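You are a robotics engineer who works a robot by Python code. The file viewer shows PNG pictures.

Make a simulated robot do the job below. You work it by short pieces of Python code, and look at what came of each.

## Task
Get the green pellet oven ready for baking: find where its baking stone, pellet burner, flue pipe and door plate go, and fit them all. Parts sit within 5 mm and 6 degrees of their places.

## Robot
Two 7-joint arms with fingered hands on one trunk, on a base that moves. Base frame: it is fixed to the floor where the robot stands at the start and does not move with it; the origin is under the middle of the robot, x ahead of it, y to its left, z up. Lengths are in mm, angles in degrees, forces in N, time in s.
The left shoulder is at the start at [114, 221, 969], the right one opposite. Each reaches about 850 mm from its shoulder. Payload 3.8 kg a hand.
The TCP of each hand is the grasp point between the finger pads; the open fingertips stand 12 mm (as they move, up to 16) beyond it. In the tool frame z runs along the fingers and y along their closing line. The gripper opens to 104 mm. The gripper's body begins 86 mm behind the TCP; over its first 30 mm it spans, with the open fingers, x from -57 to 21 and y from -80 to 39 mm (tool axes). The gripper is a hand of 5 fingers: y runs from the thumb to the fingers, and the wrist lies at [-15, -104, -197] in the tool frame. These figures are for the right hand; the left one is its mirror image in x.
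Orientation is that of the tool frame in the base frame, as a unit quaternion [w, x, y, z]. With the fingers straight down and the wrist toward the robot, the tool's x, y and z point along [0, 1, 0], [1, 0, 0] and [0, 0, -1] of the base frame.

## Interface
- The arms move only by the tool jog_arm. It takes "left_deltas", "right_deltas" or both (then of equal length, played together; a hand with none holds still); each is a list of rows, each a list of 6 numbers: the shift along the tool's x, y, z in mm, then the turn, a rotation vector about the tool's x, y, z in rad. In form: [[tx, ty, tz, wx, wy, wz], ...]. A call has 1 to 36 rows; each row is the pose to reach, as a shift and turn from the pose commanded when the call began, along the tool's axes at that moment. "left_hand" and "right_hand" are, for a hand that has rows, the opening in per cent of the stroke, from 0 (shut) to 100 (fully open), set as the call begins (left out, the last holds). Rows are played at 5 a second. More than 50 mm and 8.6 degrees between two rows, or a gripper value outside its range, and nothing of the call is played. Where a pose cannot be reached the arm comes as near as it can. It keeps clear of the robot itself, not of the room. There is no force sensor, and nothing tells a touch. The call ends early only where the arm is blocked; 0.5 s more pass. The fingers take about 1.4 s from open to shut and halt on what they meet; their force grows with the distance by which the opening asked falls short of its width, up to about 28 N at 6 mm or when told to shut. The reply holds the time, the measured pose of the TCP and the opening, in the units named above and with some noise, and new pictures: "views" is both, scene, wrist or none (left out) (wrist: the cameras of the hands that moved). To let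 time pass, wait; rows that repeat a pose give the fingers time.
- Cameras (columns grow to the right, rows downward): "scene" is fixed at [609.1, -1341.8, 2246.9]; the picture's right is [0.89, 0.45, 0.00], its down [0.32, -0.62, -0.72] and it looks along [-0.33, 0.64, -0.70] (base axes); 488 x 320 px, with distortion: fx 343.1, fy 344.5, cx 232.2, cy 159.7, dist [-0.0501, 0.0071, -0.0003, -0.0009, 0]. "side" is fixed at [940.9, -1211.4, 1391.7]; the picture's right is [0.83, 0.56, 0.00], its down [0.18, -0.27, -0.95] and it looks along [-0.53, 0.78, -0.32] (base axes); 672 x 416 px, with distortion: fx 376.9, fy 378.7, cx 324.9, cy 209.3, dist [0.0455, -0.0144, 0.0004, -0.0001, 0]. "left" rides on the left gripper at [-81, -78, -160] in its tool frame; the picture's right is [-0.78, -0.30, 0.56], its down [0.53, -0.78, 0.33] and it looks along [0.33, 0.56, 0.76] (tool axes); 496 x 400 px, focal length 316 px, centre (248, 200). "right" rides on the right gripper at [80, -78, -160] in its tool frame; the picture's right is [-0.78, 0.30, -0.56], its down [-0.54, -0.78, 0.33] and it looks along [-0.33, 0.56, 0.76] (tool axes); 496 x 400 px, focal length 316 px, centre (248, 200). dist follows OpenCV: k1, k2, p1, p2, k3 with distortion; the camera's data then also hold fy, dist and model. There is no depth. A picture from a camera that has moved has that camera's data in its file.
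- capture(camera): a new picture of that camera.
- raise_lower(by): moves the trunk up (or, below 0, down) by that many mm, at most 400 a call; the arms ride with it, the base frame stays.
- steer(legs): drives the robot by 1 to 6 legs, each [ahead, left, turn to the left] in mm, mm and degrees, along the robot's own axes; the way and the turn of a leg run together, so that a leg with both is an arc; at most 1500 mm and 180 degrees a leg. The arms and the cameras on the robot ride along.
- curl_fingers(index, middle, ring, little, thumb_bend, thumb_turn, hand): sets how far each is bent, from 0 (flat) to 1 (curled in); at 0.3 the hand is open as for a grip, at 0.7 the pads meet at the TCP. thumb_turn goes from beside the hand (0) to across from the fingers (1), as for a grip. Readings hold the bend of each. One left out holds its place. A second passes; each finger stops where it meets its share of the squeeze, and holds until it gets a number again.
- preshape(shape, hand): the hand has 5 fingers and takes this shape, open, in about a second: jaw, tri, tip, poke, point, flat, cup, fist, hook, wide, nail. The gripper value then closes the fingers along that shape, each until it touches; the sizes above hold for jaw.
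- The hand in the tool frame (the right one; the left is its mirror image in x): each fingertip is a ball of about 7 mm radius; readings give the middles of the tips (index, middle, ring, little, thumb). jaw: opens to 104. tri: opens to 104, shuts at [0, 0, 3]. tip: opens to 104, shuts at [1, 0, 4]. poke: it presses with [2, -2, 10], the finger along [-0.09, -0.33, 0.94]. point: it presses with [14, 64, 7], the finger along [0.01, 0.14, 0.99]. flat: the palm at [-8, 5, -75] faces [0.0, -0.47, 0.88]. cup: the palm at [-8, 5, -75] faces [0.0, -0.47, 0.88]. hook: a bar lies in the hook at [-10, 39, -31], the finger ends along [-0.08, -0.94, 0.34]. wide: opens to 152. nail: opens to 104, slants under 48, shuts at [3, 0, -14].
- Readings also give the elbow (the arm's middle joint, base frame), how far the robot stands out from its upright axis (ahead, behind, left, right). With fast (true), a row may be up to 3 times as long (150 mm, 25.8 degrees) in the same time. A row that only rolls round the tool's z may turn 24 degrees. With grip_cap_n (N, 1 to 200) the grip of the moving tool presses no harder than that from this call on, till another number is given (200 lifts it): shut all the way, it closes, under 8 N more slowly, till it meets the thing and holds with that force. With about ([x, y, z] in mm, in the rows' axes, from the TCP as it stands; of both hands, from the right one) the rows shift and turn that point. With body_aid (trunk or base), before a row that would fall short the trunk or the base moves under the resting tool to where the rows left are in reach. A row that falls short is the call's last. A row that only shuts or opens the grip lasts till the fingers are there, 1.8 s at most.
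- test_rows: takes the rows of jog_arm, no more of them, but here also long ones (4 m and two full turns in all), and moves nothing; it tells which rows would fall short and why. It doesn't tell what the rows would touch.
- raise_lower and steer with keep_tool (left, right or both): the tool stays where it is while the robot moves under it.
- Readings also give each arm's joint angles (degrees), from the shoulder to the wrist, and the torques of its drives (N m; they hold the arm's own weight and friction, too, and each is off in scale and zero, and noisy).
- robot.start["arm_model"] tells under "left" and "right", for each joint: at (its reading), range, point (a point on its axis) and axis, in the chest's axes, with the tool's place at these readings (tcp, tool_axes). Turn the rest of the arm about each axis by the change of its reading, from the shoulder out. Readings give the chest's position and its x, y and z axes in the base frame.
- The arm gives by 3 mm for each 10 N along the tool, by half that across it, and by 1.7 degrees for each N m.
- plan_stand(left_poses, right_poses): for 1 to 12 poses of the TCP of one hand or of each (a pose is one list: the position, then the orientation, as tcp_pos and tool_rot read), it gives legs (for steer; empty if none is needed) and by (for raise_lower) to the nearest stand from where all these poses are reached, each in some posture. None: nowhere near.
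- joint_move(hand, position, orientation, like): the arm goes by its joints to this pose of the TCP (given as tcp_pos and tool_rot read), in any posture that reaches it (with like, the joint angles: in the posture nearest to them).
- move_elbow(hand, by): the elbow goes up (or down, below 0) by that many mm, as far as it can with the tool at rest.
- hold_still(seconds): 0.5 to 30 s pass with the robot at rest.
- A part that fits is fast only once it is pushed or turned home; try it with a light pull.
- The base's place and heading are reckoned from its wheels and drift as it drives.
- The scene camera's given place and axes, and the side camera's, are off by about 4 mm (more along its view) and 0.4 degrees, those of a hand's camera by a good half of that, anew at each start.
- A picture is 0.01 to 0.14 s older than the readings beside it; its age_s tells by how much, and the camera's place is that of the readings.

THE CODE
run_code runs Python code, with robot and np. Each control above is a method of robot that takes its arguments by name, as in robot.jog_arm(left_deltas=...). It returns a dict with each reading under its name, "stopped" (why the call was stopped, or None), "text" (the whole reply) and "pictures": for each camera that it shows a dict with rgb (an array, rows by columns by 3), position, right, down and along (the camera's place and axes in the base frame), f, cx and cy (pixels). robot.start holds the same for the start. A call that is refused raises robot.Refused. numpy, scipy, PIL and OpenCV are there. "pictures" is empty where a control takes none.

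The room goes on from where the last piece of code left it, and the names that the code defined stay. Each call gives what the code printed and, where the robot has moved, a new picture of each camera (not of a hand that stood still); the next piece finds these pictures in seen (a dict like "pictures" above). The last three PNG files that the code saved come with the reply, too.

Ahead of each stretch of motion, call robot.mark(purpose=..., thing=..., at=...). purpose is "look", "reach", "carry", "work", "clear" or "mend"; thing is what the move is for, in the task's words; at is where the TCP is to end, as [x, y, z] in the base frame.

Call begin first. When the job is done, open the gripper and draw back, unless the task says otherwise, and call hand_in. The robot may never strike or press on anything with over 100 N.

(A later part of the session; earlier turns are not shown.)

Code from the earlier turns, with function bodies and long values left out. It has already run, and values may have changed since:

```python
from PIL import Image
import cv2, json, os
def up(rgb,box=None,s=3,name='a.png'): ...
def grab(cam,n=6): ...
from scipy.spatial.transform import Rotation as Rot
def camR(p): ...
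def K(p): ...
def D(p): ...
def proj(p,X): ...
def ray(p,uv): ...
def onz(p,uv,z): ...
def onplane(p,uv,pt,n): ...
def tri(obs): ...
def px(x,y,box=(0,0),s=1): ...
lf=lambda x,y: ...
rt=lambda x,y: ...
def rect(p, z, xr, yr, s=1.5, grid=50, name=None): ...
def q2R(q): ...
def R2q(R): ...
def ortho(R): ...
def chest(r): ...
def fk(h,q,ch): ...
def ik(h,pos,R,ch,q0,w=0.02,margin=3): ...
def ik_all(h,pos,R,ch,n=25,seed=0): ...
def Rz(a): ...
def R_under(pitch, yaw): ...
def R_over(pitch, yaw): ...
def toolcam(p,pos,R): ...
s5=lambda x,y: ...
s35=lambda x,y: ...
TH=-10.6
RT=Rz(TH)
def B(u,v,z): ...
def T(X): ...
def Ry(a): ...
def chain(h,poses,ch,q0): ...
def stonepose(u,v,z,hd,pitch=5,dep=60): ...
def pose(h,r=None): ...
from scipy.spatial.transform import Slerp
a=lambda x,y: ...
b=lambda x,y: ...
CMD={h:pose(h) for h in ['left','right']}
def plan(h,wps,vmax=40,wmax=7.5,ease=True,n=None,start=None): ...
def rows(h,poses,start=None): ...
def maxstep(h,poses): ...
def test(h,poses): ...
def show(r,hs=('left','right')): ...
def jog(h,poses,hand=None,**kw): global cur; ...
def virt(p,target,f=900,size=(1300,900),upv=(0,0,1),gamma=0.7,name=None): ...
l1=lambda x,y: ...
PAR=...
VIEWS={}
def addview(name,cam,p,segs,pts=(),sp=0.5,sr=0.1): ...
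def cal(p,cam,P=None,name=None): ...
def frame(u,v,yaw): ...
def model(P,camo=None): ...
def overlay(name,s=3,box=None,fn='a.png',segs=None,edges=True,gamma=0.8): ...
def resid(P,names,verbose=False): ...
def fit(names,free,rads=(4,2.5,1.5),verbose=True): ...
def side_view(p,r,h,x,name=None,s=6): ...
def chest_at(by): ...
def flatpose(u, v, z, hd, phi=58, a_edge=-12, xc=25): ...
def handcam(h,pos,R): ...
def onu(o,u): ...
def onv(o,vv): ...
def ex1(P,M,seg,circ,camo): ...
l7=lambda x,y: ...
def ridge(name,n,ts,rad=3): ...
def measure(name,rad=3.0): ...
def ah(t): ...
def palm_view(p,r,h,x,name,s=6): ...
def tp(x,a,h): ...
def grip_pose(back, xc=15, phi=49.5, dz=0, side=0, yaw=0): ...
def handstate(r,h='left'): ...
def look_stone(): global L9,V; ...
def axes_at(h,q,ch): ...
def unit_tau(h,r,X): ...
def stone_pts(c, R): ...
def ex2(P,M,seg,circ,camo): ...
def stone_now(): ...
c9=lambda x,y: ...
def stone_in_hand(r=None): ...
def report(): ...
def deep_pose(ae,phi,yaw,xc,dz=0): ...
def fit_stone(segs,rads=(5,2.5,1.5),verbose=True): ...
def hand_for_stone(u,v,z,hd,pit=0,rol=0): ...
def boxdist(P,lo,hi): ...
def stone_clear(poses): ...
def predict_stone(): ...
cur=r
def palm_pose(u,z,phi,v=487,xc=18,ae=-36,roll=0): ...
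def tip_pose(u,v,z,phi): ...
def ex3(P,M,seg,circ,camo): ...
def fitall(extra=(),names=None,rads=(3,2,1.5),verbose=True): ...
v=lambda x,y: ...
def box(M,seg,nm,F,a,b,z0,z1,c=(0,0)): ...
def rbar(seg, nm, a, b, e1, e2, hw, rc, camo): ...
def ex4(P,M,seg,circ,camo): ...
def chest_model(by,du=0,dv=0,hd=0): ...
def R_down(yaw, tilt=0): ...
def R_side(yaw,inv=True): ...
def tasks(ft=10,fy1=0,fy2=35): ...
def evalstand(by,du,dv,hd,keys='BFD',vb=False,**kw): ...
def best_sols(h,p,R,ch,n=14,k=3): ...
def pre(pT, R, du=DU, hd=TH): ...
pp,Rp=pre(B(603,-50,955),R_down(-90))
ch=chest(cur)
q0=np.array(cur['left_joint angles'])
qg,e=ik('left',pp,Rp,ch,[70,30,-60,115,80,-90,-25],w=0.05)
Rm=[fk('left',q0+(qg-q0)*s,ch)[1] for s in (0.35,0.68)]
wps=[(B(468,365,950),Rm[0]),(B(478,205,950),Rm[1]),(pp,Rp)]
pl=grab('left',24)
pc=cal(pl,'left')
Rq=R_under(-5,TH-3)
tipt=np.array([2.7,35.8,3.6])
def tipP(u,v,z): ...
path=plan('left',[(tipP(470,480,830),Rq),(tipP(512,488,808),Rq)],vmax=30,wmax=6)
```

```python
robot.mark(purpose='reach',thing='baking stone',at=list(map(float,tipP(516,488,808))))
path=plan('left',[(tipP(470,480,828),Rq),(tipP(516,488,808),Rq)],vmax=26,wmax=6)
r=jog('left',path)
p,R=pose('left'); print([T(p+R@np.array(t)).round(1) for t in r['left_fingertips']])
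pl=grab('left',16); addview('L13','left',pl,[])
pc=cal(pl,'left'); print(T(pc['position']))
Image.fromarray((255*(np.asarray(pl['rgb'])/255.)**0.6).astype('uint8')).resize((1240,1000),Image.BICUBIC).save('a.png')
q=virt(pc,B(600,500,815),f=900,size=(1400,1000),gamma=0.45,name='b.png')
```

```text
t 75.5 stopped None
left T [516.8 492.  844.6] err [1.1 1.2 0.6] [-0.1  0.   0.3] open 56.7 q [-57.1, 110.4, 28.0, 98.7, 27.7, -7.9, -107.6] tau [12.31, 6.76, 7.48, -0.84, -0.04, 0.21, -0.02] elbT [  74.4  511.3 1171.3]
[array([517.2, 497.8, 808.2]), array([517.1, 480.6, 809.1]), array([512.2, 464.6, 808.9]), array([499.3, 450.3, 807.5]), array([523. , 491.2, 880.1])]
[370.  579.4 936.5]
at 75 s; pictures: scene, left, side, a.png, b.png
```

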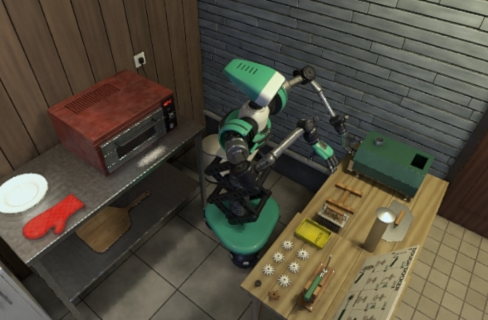

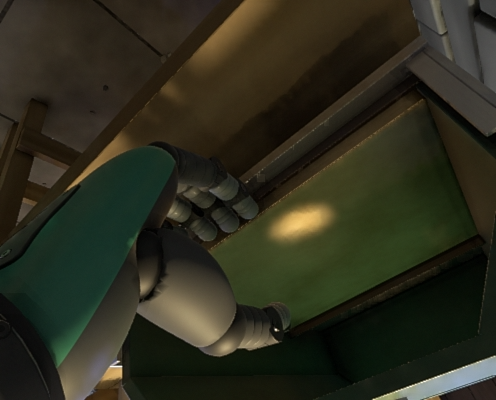

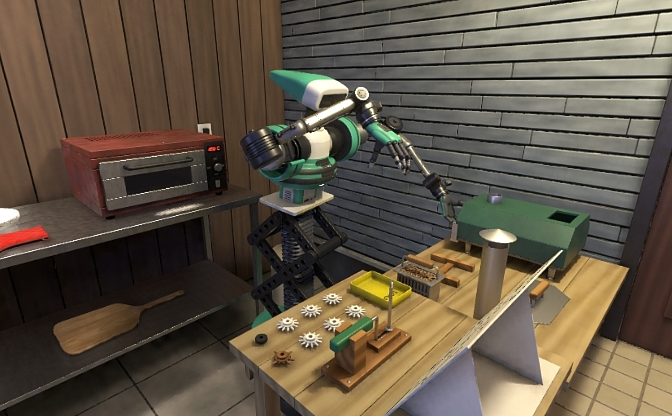

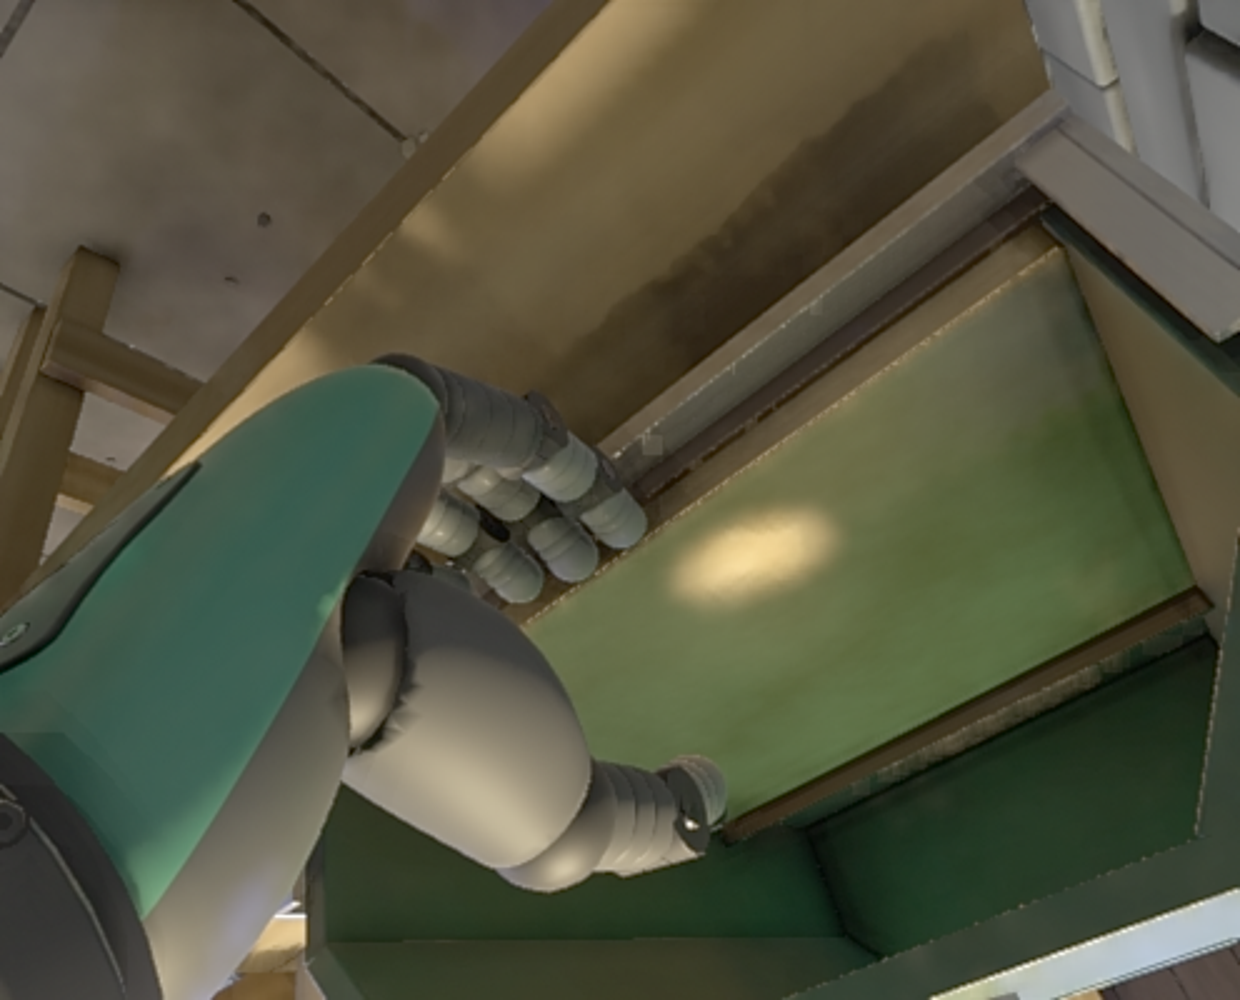

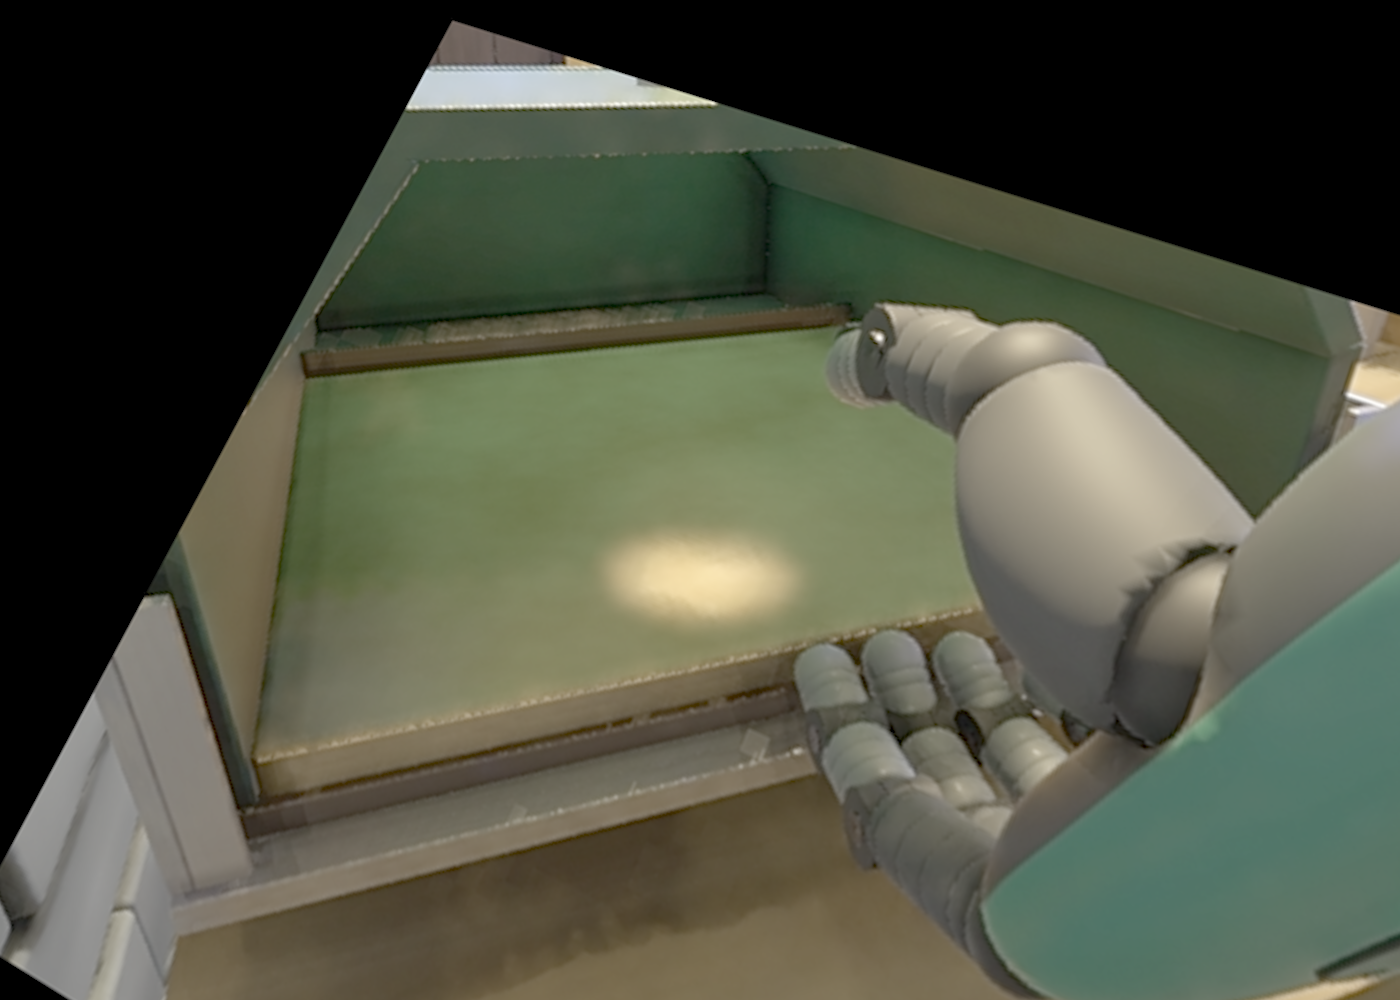

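```python
tau0=np.array(cur['left_joint torques'])
robot.mark(purpose='work',thing='baking stone',at=list(map(float,tipP(536,487.5,807))))
path=plan('left',[(tipP(536,487.5,807),Rq)],vmax=5)
r=jog('left',path)
p,R=pose('left'); print([T(p+R@np.array(t)).round(1) for t in r['left_fingertips']])
pl=grab('left',16); addview('L14','left',pl,[])
pc=cal(pl,'left'); print(T(pc['position']))
q=virt(pc,B(600,500,815),f=900,size=(1400,1000),gamma=0.45,name='b.png')
```

```text
t 77.4 stopped None
left T [525.4 491.  842.8] err [-10.2   0.8  -0.2] [-0.   1.3  0.6] open 55.1 q [-57.6, 115.1, 26.8, 95.9, 30.0, -7.0, -105.5] tau [15.54, 11.37, 10.27, -3.23, -0.42, 0.77, -0.13] elbT [  90.7  508.2 1178.6]
[array([524.6, 496.3, 808.3]), array([524.3, 480. , 808.8]), array([520.1, 463.7, 807.2]), array([507.2, 449.3, 806. ]), array([532.4, 490.3, 878.1])]
[381.  578.  937.9]
at 77 s; pictures: scene, right, left, side, b.png
```

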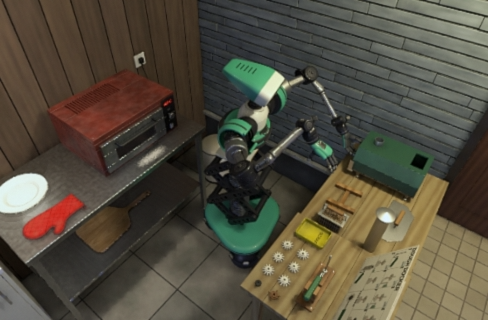

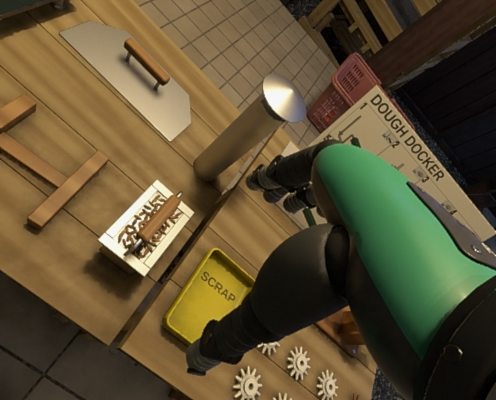

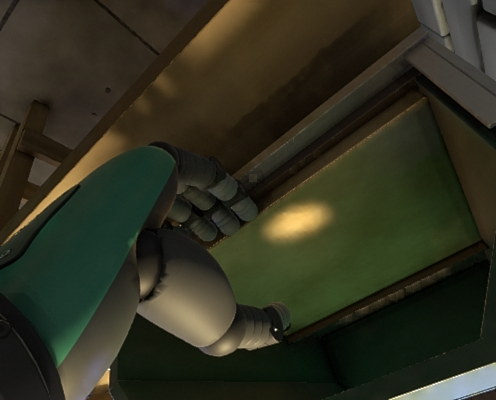

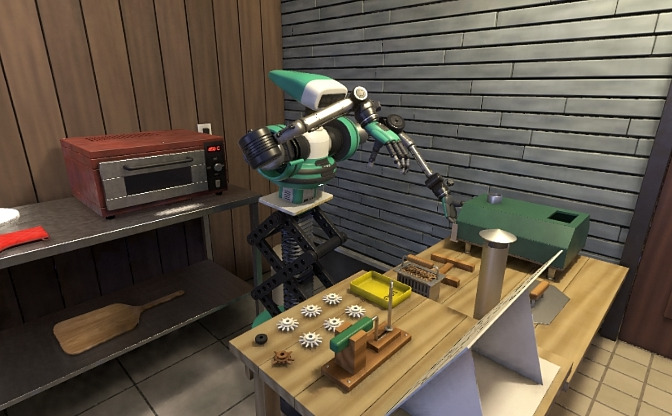

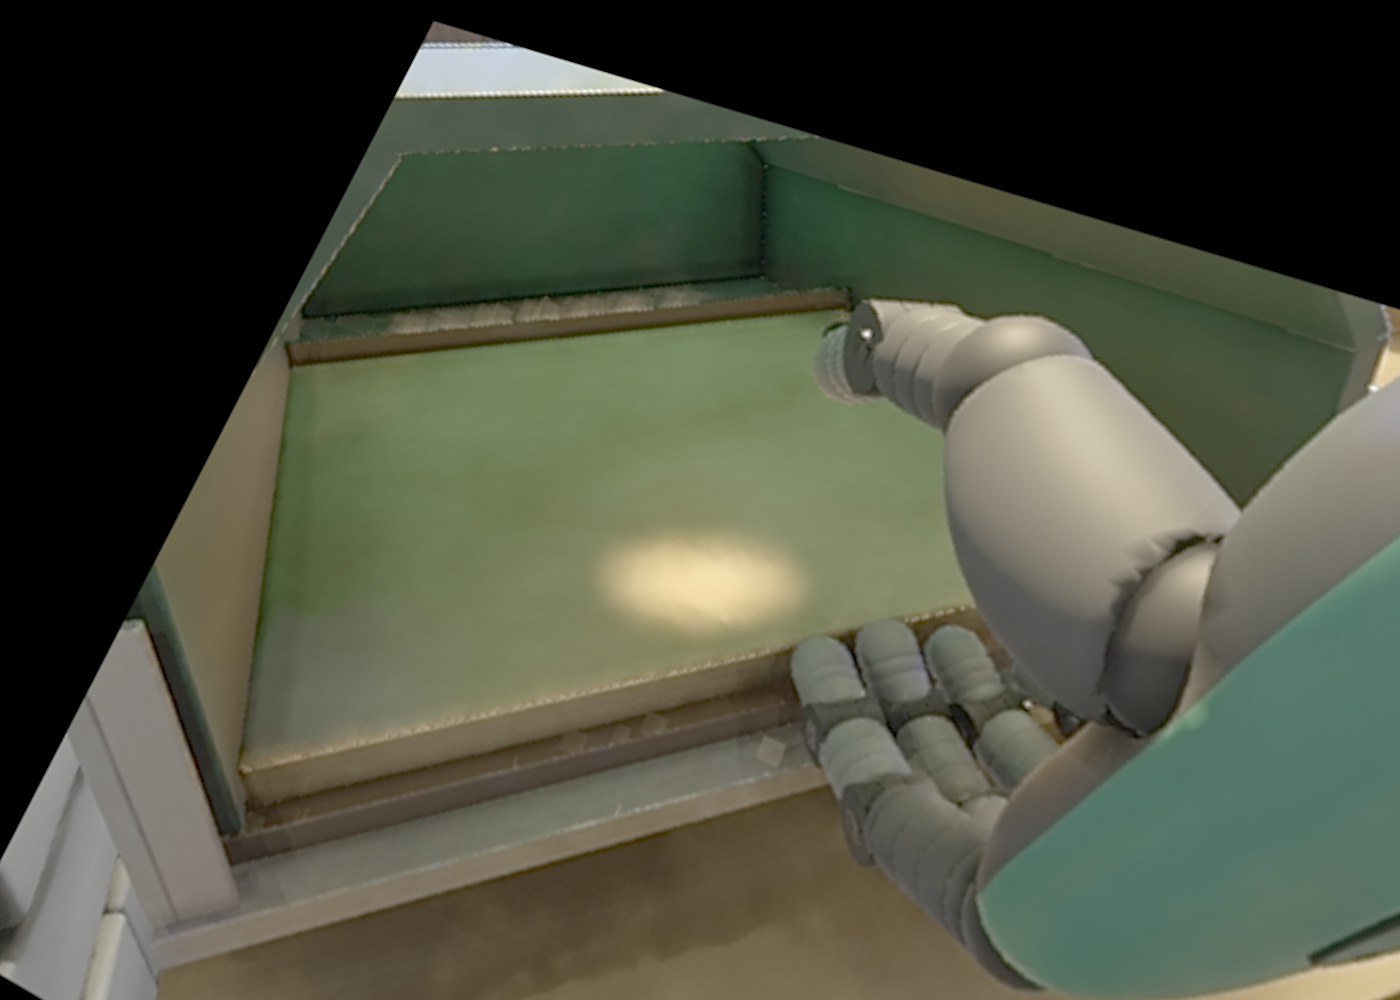

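```python
sg=[('sillb',0.55,0.9,1.5),('sillt',0.55,0.9,1.5),('bil',0.1,0.8),('itop',0.4,0.9),('stopl',0.6,0.9),('stopt',0.1,0.9,2),('Sn',0.6,0.97,3),('Sf',0.2,0.95,2),('Sl',0.1,0.9),('ffb',0.6,0.95,2),('ffront',0.6,0.95,2),('stopr',0.65,0.9)]
for n in('L13','L14'):
    VIEWS[n]['segs']=sg
keep={k:PAR[k] for k in PAR}
overlay('L13',s=3,box=(180,20,496,380),fn='a.png',edges=False,gamma=0.5)
overlay('L14',s=3,box=(180,20,496,380),fn='b.png',edges=False,gamma=0.5)
print(cur['robot x, y, heading'],cur['chest position'],T(pose('right')[0]),T(CMD['right'][0]))
```

```text
[0.2, 0.5, -0.1] [6.4, -0.3, 1153.2] [ 485.2  -84.3 1140.7] [ 490.2  -83.4 1140.5]
at 77 s; pictures: a.png, b.png
```

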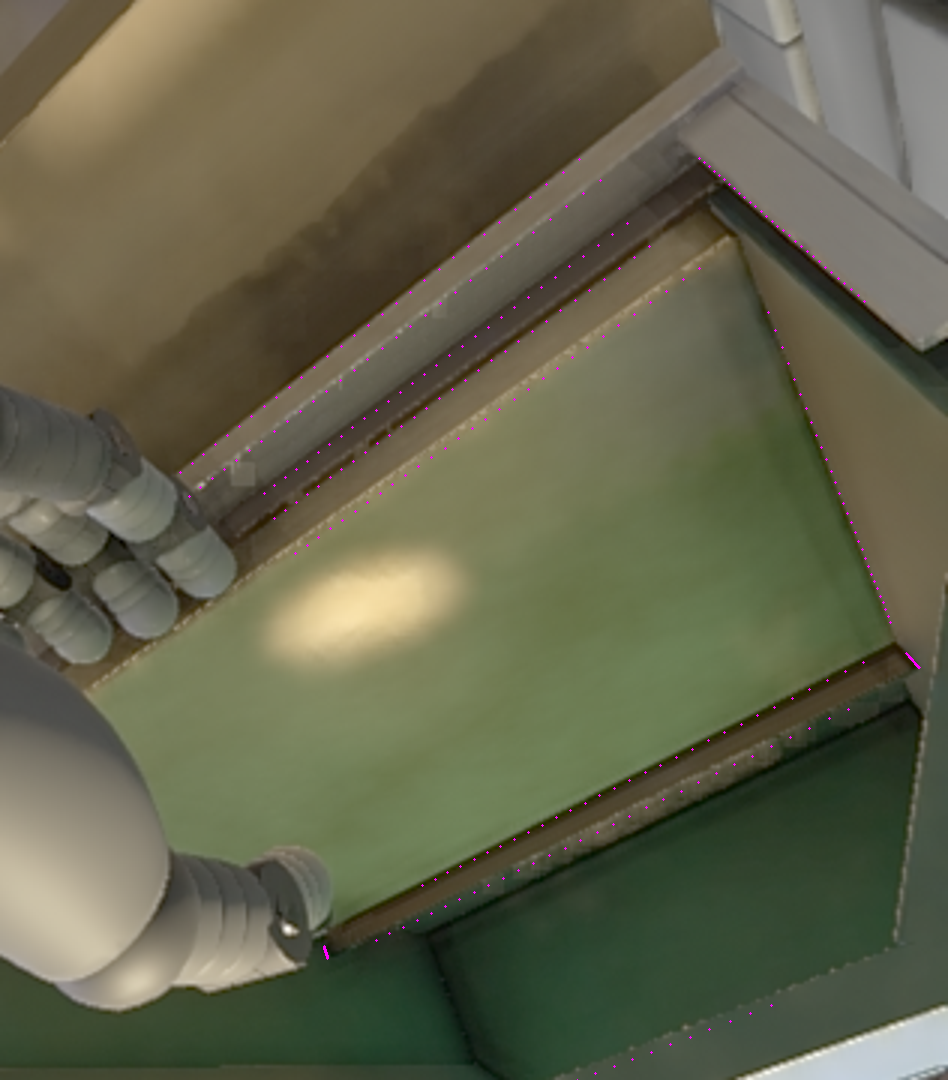

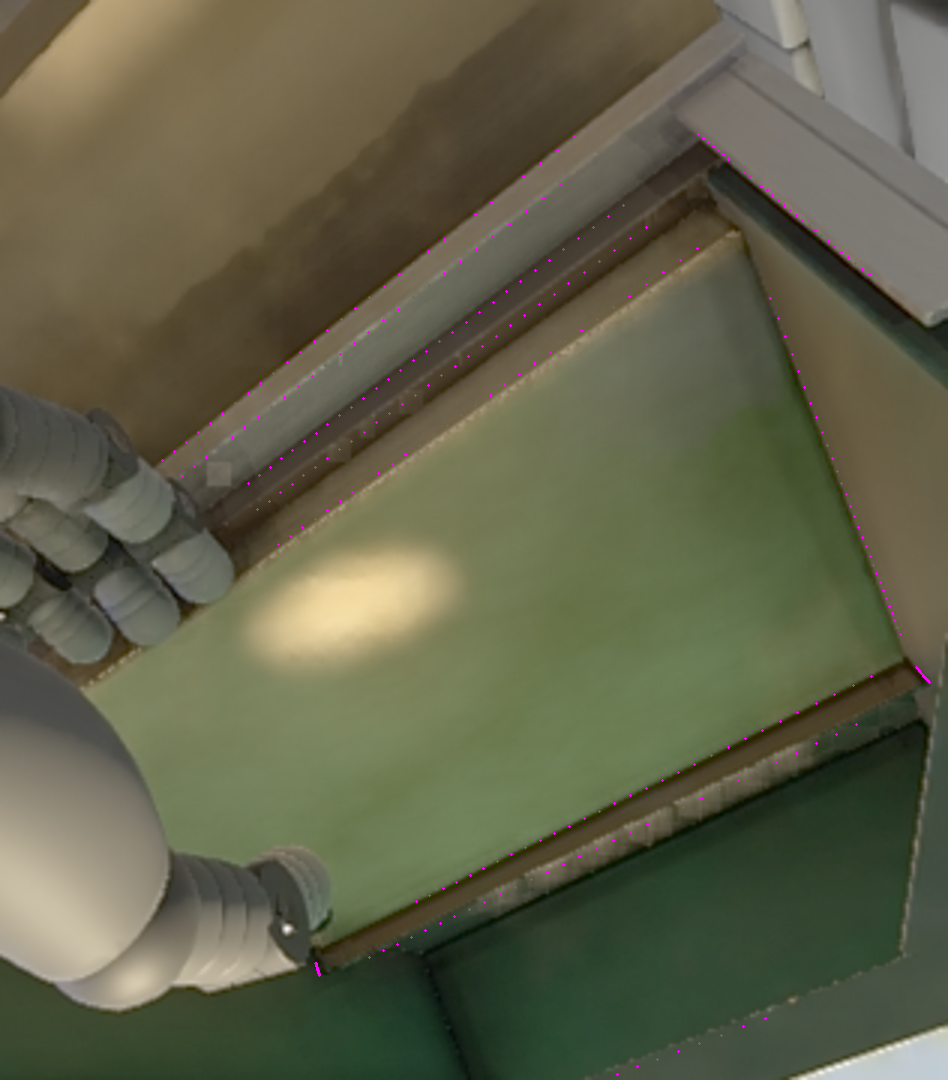

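```python
from scipy.ndimage import map_coordinates
def rect(name,z,us,vs):
    Vw=VIEWS[name]; p=cal(Vw['p'],Vw['cam'],name=name)
    UU,VV=np.meshgrid(us,vs); X=np.stack([UU,VV,0*UU+z],-1).reshape(-1,3)@RT.T
    uv=proj(p,X); im=np.asarray(p['rgb']).astype(float)
    return np.stack([map_coordinates(im[...,k],[uv[:,1],uv[:,0]],order=3) for k in range(3)],-1).reshape(len(vs),len(us),3)
us=np.arange(490,575,0.125); vs=np.arange(625,505,-0.25)
ims=[rect(n,798.7,us,vs) for n in('L13','L14')]
im=(255*(np.concatenate(ims,0).clip(0,255)/255)**0.45*1.3).clip(0,255).astype('uint8')
for u in range(490,575,5): cv2.line(im,(int((u-490)*8),0),(int((u-490)*8),8 if u%10 else 20),(255,255,0),1); 
for u in range(490,575,10): cv2.putText(im,str(u),(int((u-490)*8),35),0,0.5,(255,255,0),1)
Image.fromarray(im).resize((1360,960)).save('a.png')
us2=np.arange(760,850,0.125)
ims=[rect(n,810.1,us2,vs) for n in('L13','L14')]
im=(255*(np.concatenate(ims,0).clip(0,255)/255)**0.45*1.3).clip(0,255).astype('uint8')
for u in range(760,850,10): cv2.line(im,(int((u-760)*8),0),(int((u-760)*8),20),(255,255,0),1); cv2.putText(im,str(u),(int((u-760)*8),35),0,0.5,(255,255,0),1)
Image.fromarray(im).resize((1360,960)).save('b.png')
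```

```text
at 77 s; pictures: a.png, b.png
```

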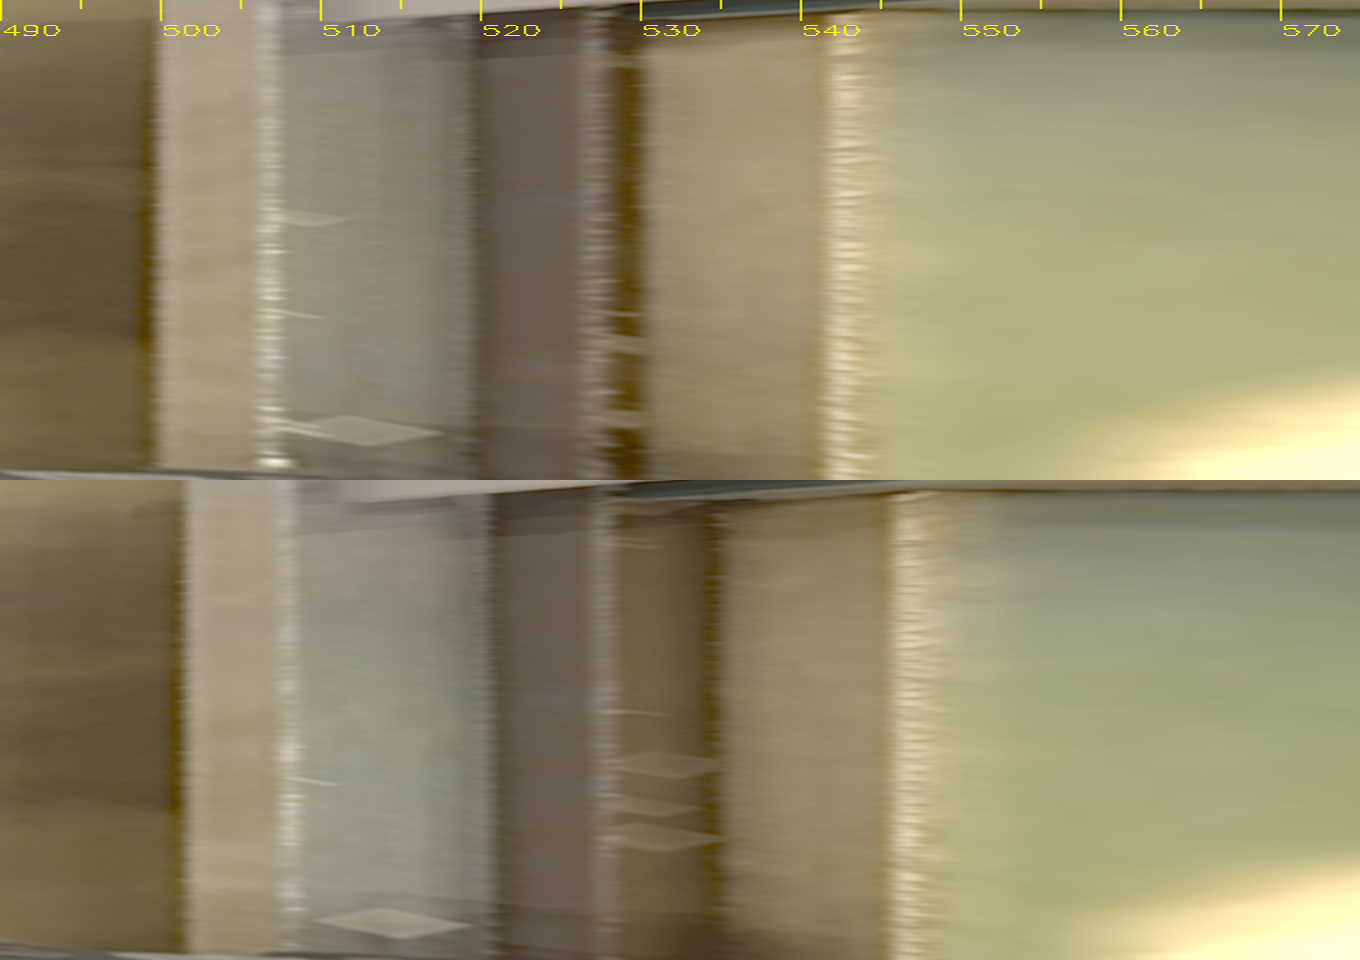

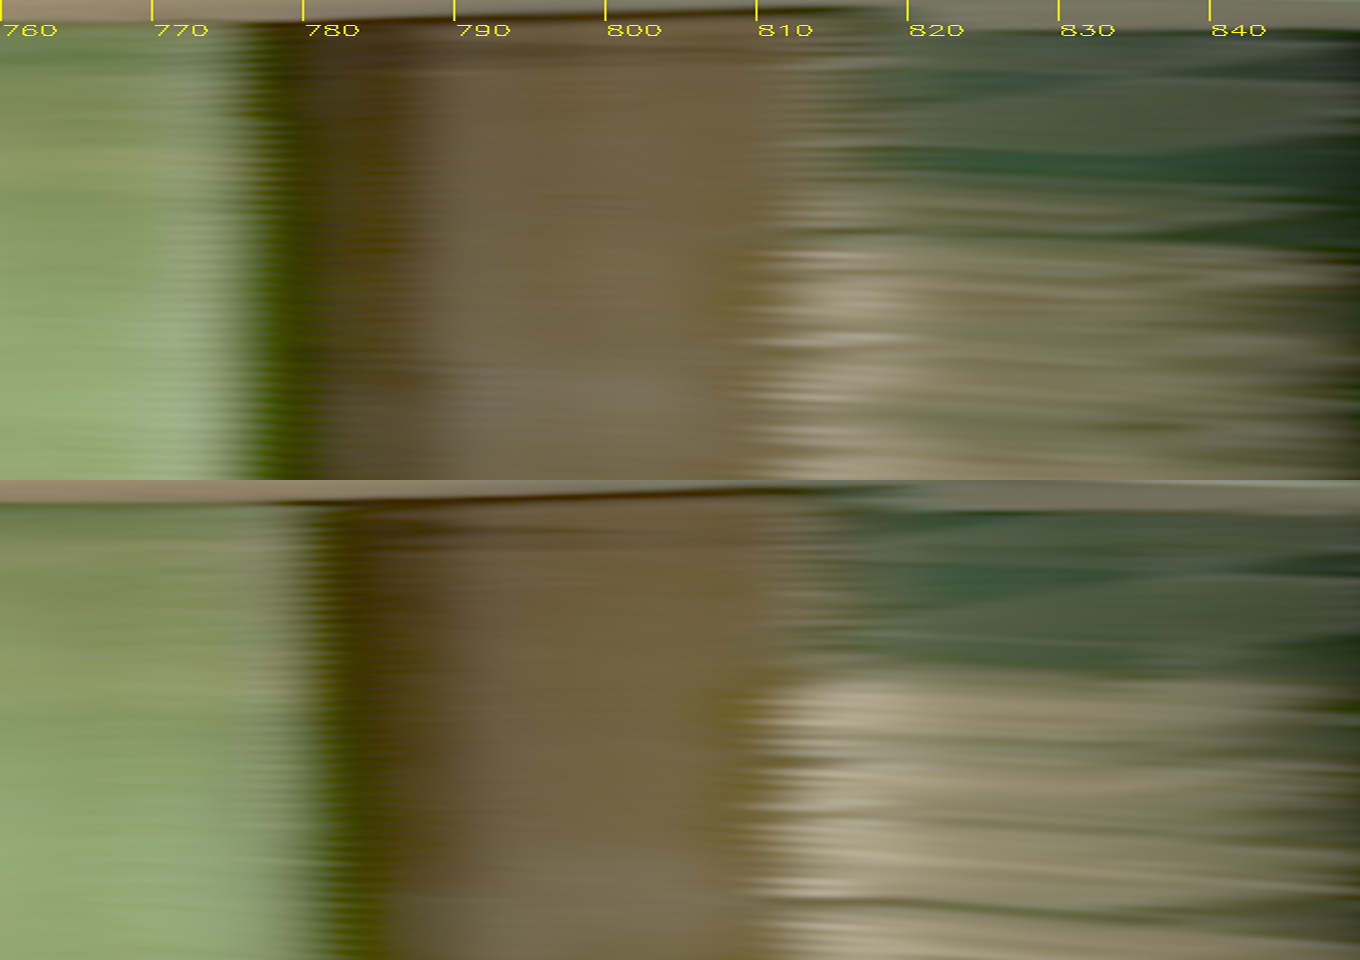

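```python
def rectu(name,u,vs,zs):
    Vw=VIEWS[name]; p=cal(Vw['p'],Vw['cam'],name=name)
    VV,ZZ=np.meshgrid(vs,zs); X=np.stack([0*VV+u,VV,ZZ],-1).reshape(-1,3)@RT.T
    uv=proj(p,X); im=np.asarray(p['rgb']).astype(float)
    return np.stack([map_coordinates(im[...,k],[uv[:,1],uv[:,0]],order=3) for k in range(3)],-1).reshape(len(zs),len(vs),3)
vs=np.arange(645,595,-0.1); zs=np.arange(830,780,-0.1)
ims=[rectu(n,u,vs,zs) for n,u in(('L12',531),('L13',530),('L14',533))]
im=(255*(np.concatenate(ims,1).clip(0,255)/255)**0.45*1.3).clip(0,255).astype('uint8')
for k in range(3):
    for v_ in range(640,595,-5): x=int((645-v_)*10)+500*k; cv2.line(im,(x,0),(x,15),(255,255,0),1); cv2.putText(im,str(v_),(x-15,30),0,0.45,(255,255,0),1)
Image.fromarray(im).save('a.png')
print({n:T(cal(VIEWS[n]['p'],'left')['position']) for n in VIEWS if VIEWS[n]['cam']=='left'})
```

```text
{'L0': array([ 419.6,  222.3, 1298.7]), 'L1': array([243.8, 254.8, 817. ]), 'L3': array([201.2, 350.5, 878.1]), 'L5': array([225.1, 269.6, 759.7]), 'c': array([297.6, 577.7, 852.7]), 'L10': array([297.6, 577.7, 852.7]), 'L2': array([243.9, 254.8, 817.3]), 'L11': array([235.4, 534.2, 989.5]), 'L12': array([235.4, 534.2, 989.5]), 'L13': array([370. , 579.4, 936.5]), 'L14': array([381. , 578. , 937.9])}
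at 77 s; pictures: a.png
```

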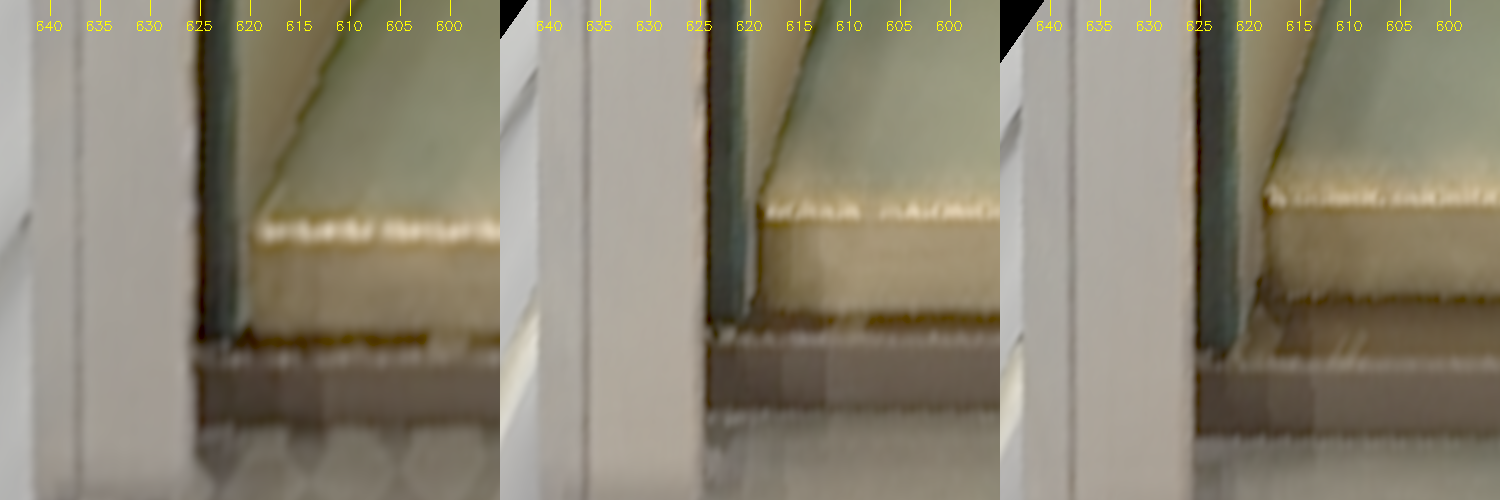

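```python
vs=np.arange(385,335,-0.1); zs=np.arange(840,790,-0.1); vs2=np.arange(645,595,-0.1)
ims=[rectu('L12',785,vs2,zs),rectu('L12',785,vs,zs),rectu('L14',785,vs,zs)]
im=(255*(np.concatenate(ims,1).clip(0,255)/255)**0.45*1.5).clip(0,255).astype('uint8')
for k,v0 in enumerate((645,385,385)):
    for v_ in range(v0-5,v0-50,-5): x=int((v0-v_)*10)+500*k; cv2.line(im,(x,0),(x,15),(255,255,0),1); cv2.putText(im,str(v_),(x-15,30),0,0.45,(255,255,0),1)
Image.fromarray(im).save('a.png')
```

```text
at 77 s; pictures: a.png
```

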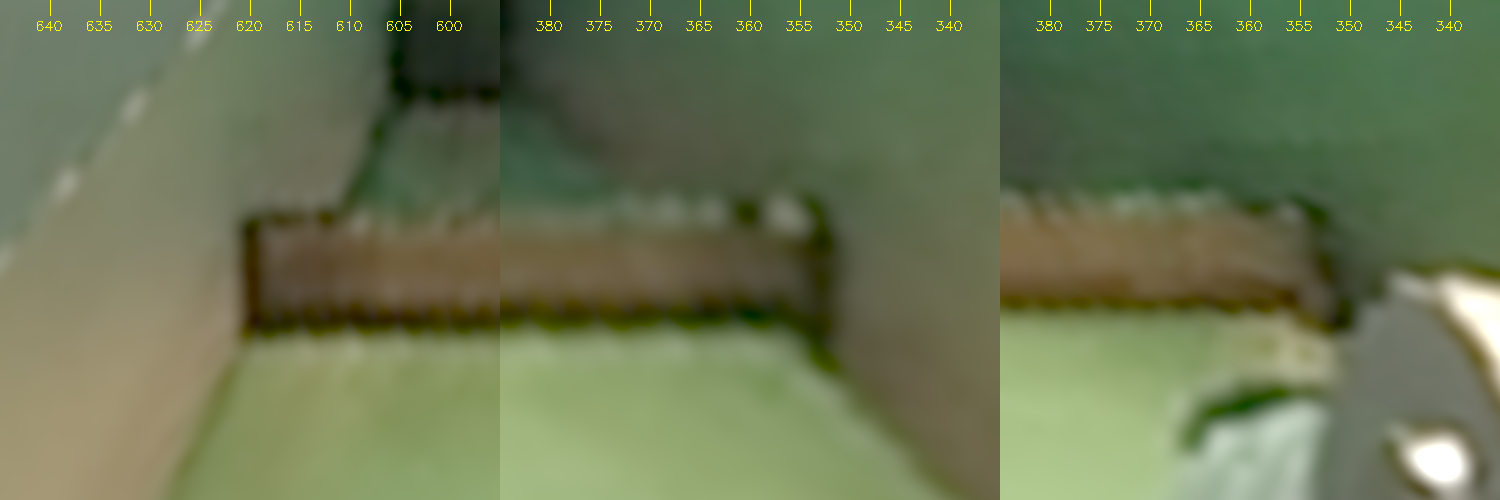

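```python
PAR['Su']+=4.3
wps=[(B(490,480,858),Rq),(B(465,380,935),Rm[0]),(B(478,205,950),Rm[1]),(pp,Rp)]
path=plan('left',wps,vmax=36,wmax=8)
for (q,e,p),(pt,_) in zip(chain('left',path,chest(cur),cur['left_joint angles']),path): print(T(pt).round(0),q.round(0),round(e,1),'elb',p[3].round(0))
test('left',path);
```

```text
[522. 488. 847.] [ -59.  113.   29.   97.   28.   -7. -106.] 0.0 elb [ 171.  485. 1175.]
[495. 482. 855.] [ -50.  108.   22.  104.   28.  -10. -110.] 0.0 elb [ 144.  496. 1178.]
[483. 476. 866.] [ -45.  103.   19.  108.   30.  -12. -110.] 0.0 elb [ 121.  503. 1171.]
[476. 468. 877.] [ -44.   97.   21.  112.   31.  -15. -107.] 0.0 elb [ 101.  509. 1157.]
[471. 458. 890.] [-44.  94.  24. 116.  28. -18. -99.] 0.0 elb [  87.  511. 1146.]
[468. 445. 902.] [-45.  92.  26. 120.  21. -21. -86.] 0.1 elb [  81.  512. 1142.]
[466. 430. 913.] [-47.  93.  28. 124.  14. -24. -72.] 0.1 elb [  83.  512. 1143.]
[466. 413. 923.] [-49.  94.  31. 127.   8. -29. -56.] 0.1 elb [  91.  511. 1147.]
[465. 396. 930.] [-52.  97.  34. 130.   3. -34. -42.] 0.0 elb [ 104.  508. 1153.]
[465. 379. 935.] [-55. 101.  37. 132.   0. -40. -30.] 0.0 elb [ 120.  504. 1159.]
[465. 358. 939.] [-53. 104.  39. 133.  11. -42. -28.] 0.0 elb [ 135.  499. 1171.]
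[468. 334. 942.] [-53. 109.  42. 133.  21. -44. -24.] 0.0 elb [ 155.  491. 1185.]
[470. 306. 944.] [-52. 114.  45. 133.  30. -45. -19.] 0.0 elb [ 176.  479. 1199.]
[474. 276. 946.] [-53. 119.  49. 131.  38. -45. -14.] 0.0 elb [ 196.  465. 1210.]
[476. 246. 948.] [-54. 124.  53. 129.  45. -45.  -9.] 0.0 elb [ 214.  451. 1219.]
[478. 216. 950.] [-55. 128.  56. 127.  52. -44.  -5.] 0.0 elb [ 228.  437. 1225.]
[477. 187. 951.] [-55. 131.  59. 123.  63. -42.  -7.] 0.0 elb [ 241.  423. 1231.]
[470. 157. 952.] [-56. 135.  62. 120.  77. -41. -12.] 0.0 elb [ 253.  410. 1234.]
[459. 126. 953.] [-58. 138.  65. 117.  88. -42. -17.] 0.0 elb [ 265.  397. 1231.]
[444.  94. 954.] [-61. 140.  69. 114.  98. -43. -20.] 0.0 elb [ 276.  385. 1225.]
[426.  62. 955.] [-63. 144.  71. 112. 107. -43. -22.] 0.0 elb [ 287.  371. 1221.]
[412.  37. 955.] [-63. 144.  71. 112. 113. -42. -24.] 10.6 elb [ 287.  370. 1222.]
[405.  25. 955.] [-63. 144.  70. 113. 117. -41. -25.] 16.4 elb [ 287.  370. 1221.]
test 23 [37.2  7.8] every row is in reach
left fingertips at the last pose, as now bent (base frame): [[399.0, -84.0, 952.0], [415.0, -83.0, 952.0], [432.0, -86.0, 955.0], [447.0, -88.0, 967.0], [404.0, -14.0, 952.0]]
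at 77 s; pictures: scene, side
```

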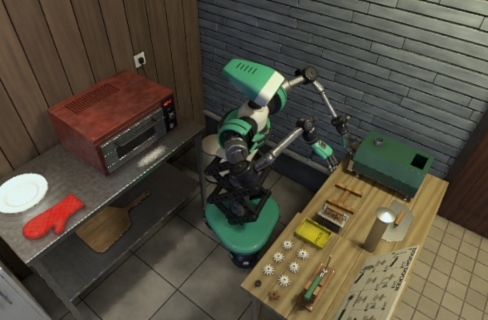

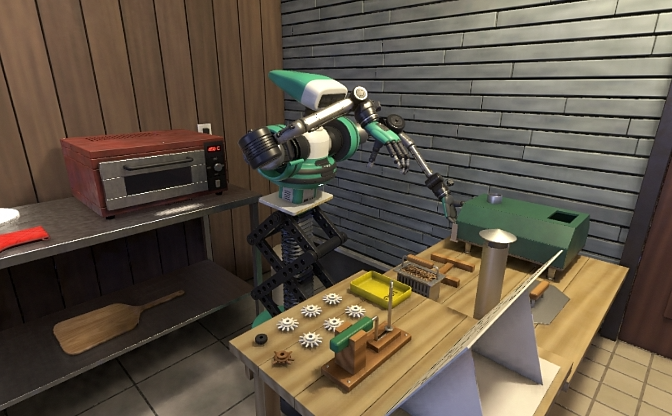

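```python
robot.mark(purpose='clear',thing='baking stone',at=list(map(float,B(415,435,920))))
Rr_=Slerp([0,1],Rot.from_matrix([R_under(5,TH-5),Rm[0]]))(0.15).as_matrix()
wps=[(B(488,482,855),Rq),(B(415,435,920),Rr_)]
path=plan('left',wps,vmax=26,wmax=8)
for (q,e,p),(pt,_) in zip(chain('left',path,chest(cur),cur['left_joint angles']),path): print(T(pt).round(0),q.round(0),round(e,1),'elb',p[3].round(0))
r=jog('left',path)
pl=grab('left',16); addview('L15','left',pl,[])
pc=cal(pl,'left')
q=virt(pc,B(640,470,805),f=1300,size=(1400,1000),gamma=0.45,name='b.png')
```

```text
[528. 489. 844.] [ -60.  114.   30.   96.   28.   -7. -106.] 0.0 elb [ 177.  482. 1173.]
[511. 486. 848.] [ -56.  111.   27.   99.   27.   -8. -107.] 0.0 elb [ 161.  490. 1174.]
[491. 483. 854.] [ -49.  107.   21.  104.   28.  -10. -110.] 0.0 elb [ 139.  497. 1177.]
[473. 478. 862.] [ -42.  100.   16.  109.   28.  -11. -114.] 0.0 elb [ 110.  507. 1165.]
[456. 471. 873.] [ -42.   89.   21.  114.   40.  -15. -134.] 0.2 elb [  67.  513. 1130.]
[441. 461. 886.] [ -46.   81.   28.  119.   42.  -18. -141.] 0.0 elb [  34.  511. 1107.]
[428. 449. 901.] [ -48.   75.   32.  123.   42.  -20. -143.] 0.0 elb [   8.  506. 1092.]
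[419. 440. 914.] [ -49.   71.   34.  127.   41.  -22. -143.] 0.0 elb [  -9.  502. 1082.]
[415. 435. 920.] [ -49.   69.   35.  129.   41.  -22. -143.] 0.0 elb [ -16.  499. 1079.]
t 79.8 stopped None
left T [415.1 434.4 920.4] err [ 0.1 -0.6  0.4] [0.2 0.2 0.3] open 57.3 q [29.8, 104.2, -56.8, 129.9, -19.9, -17.0, -63.7] tau [5.57, 13.07, 6.64, 0.52, -0.38, -0.46, 0.03] elbT [ -47.2  509.7 1197.7]
at 80 s; pictures: scene, right, left, side, b.png
```

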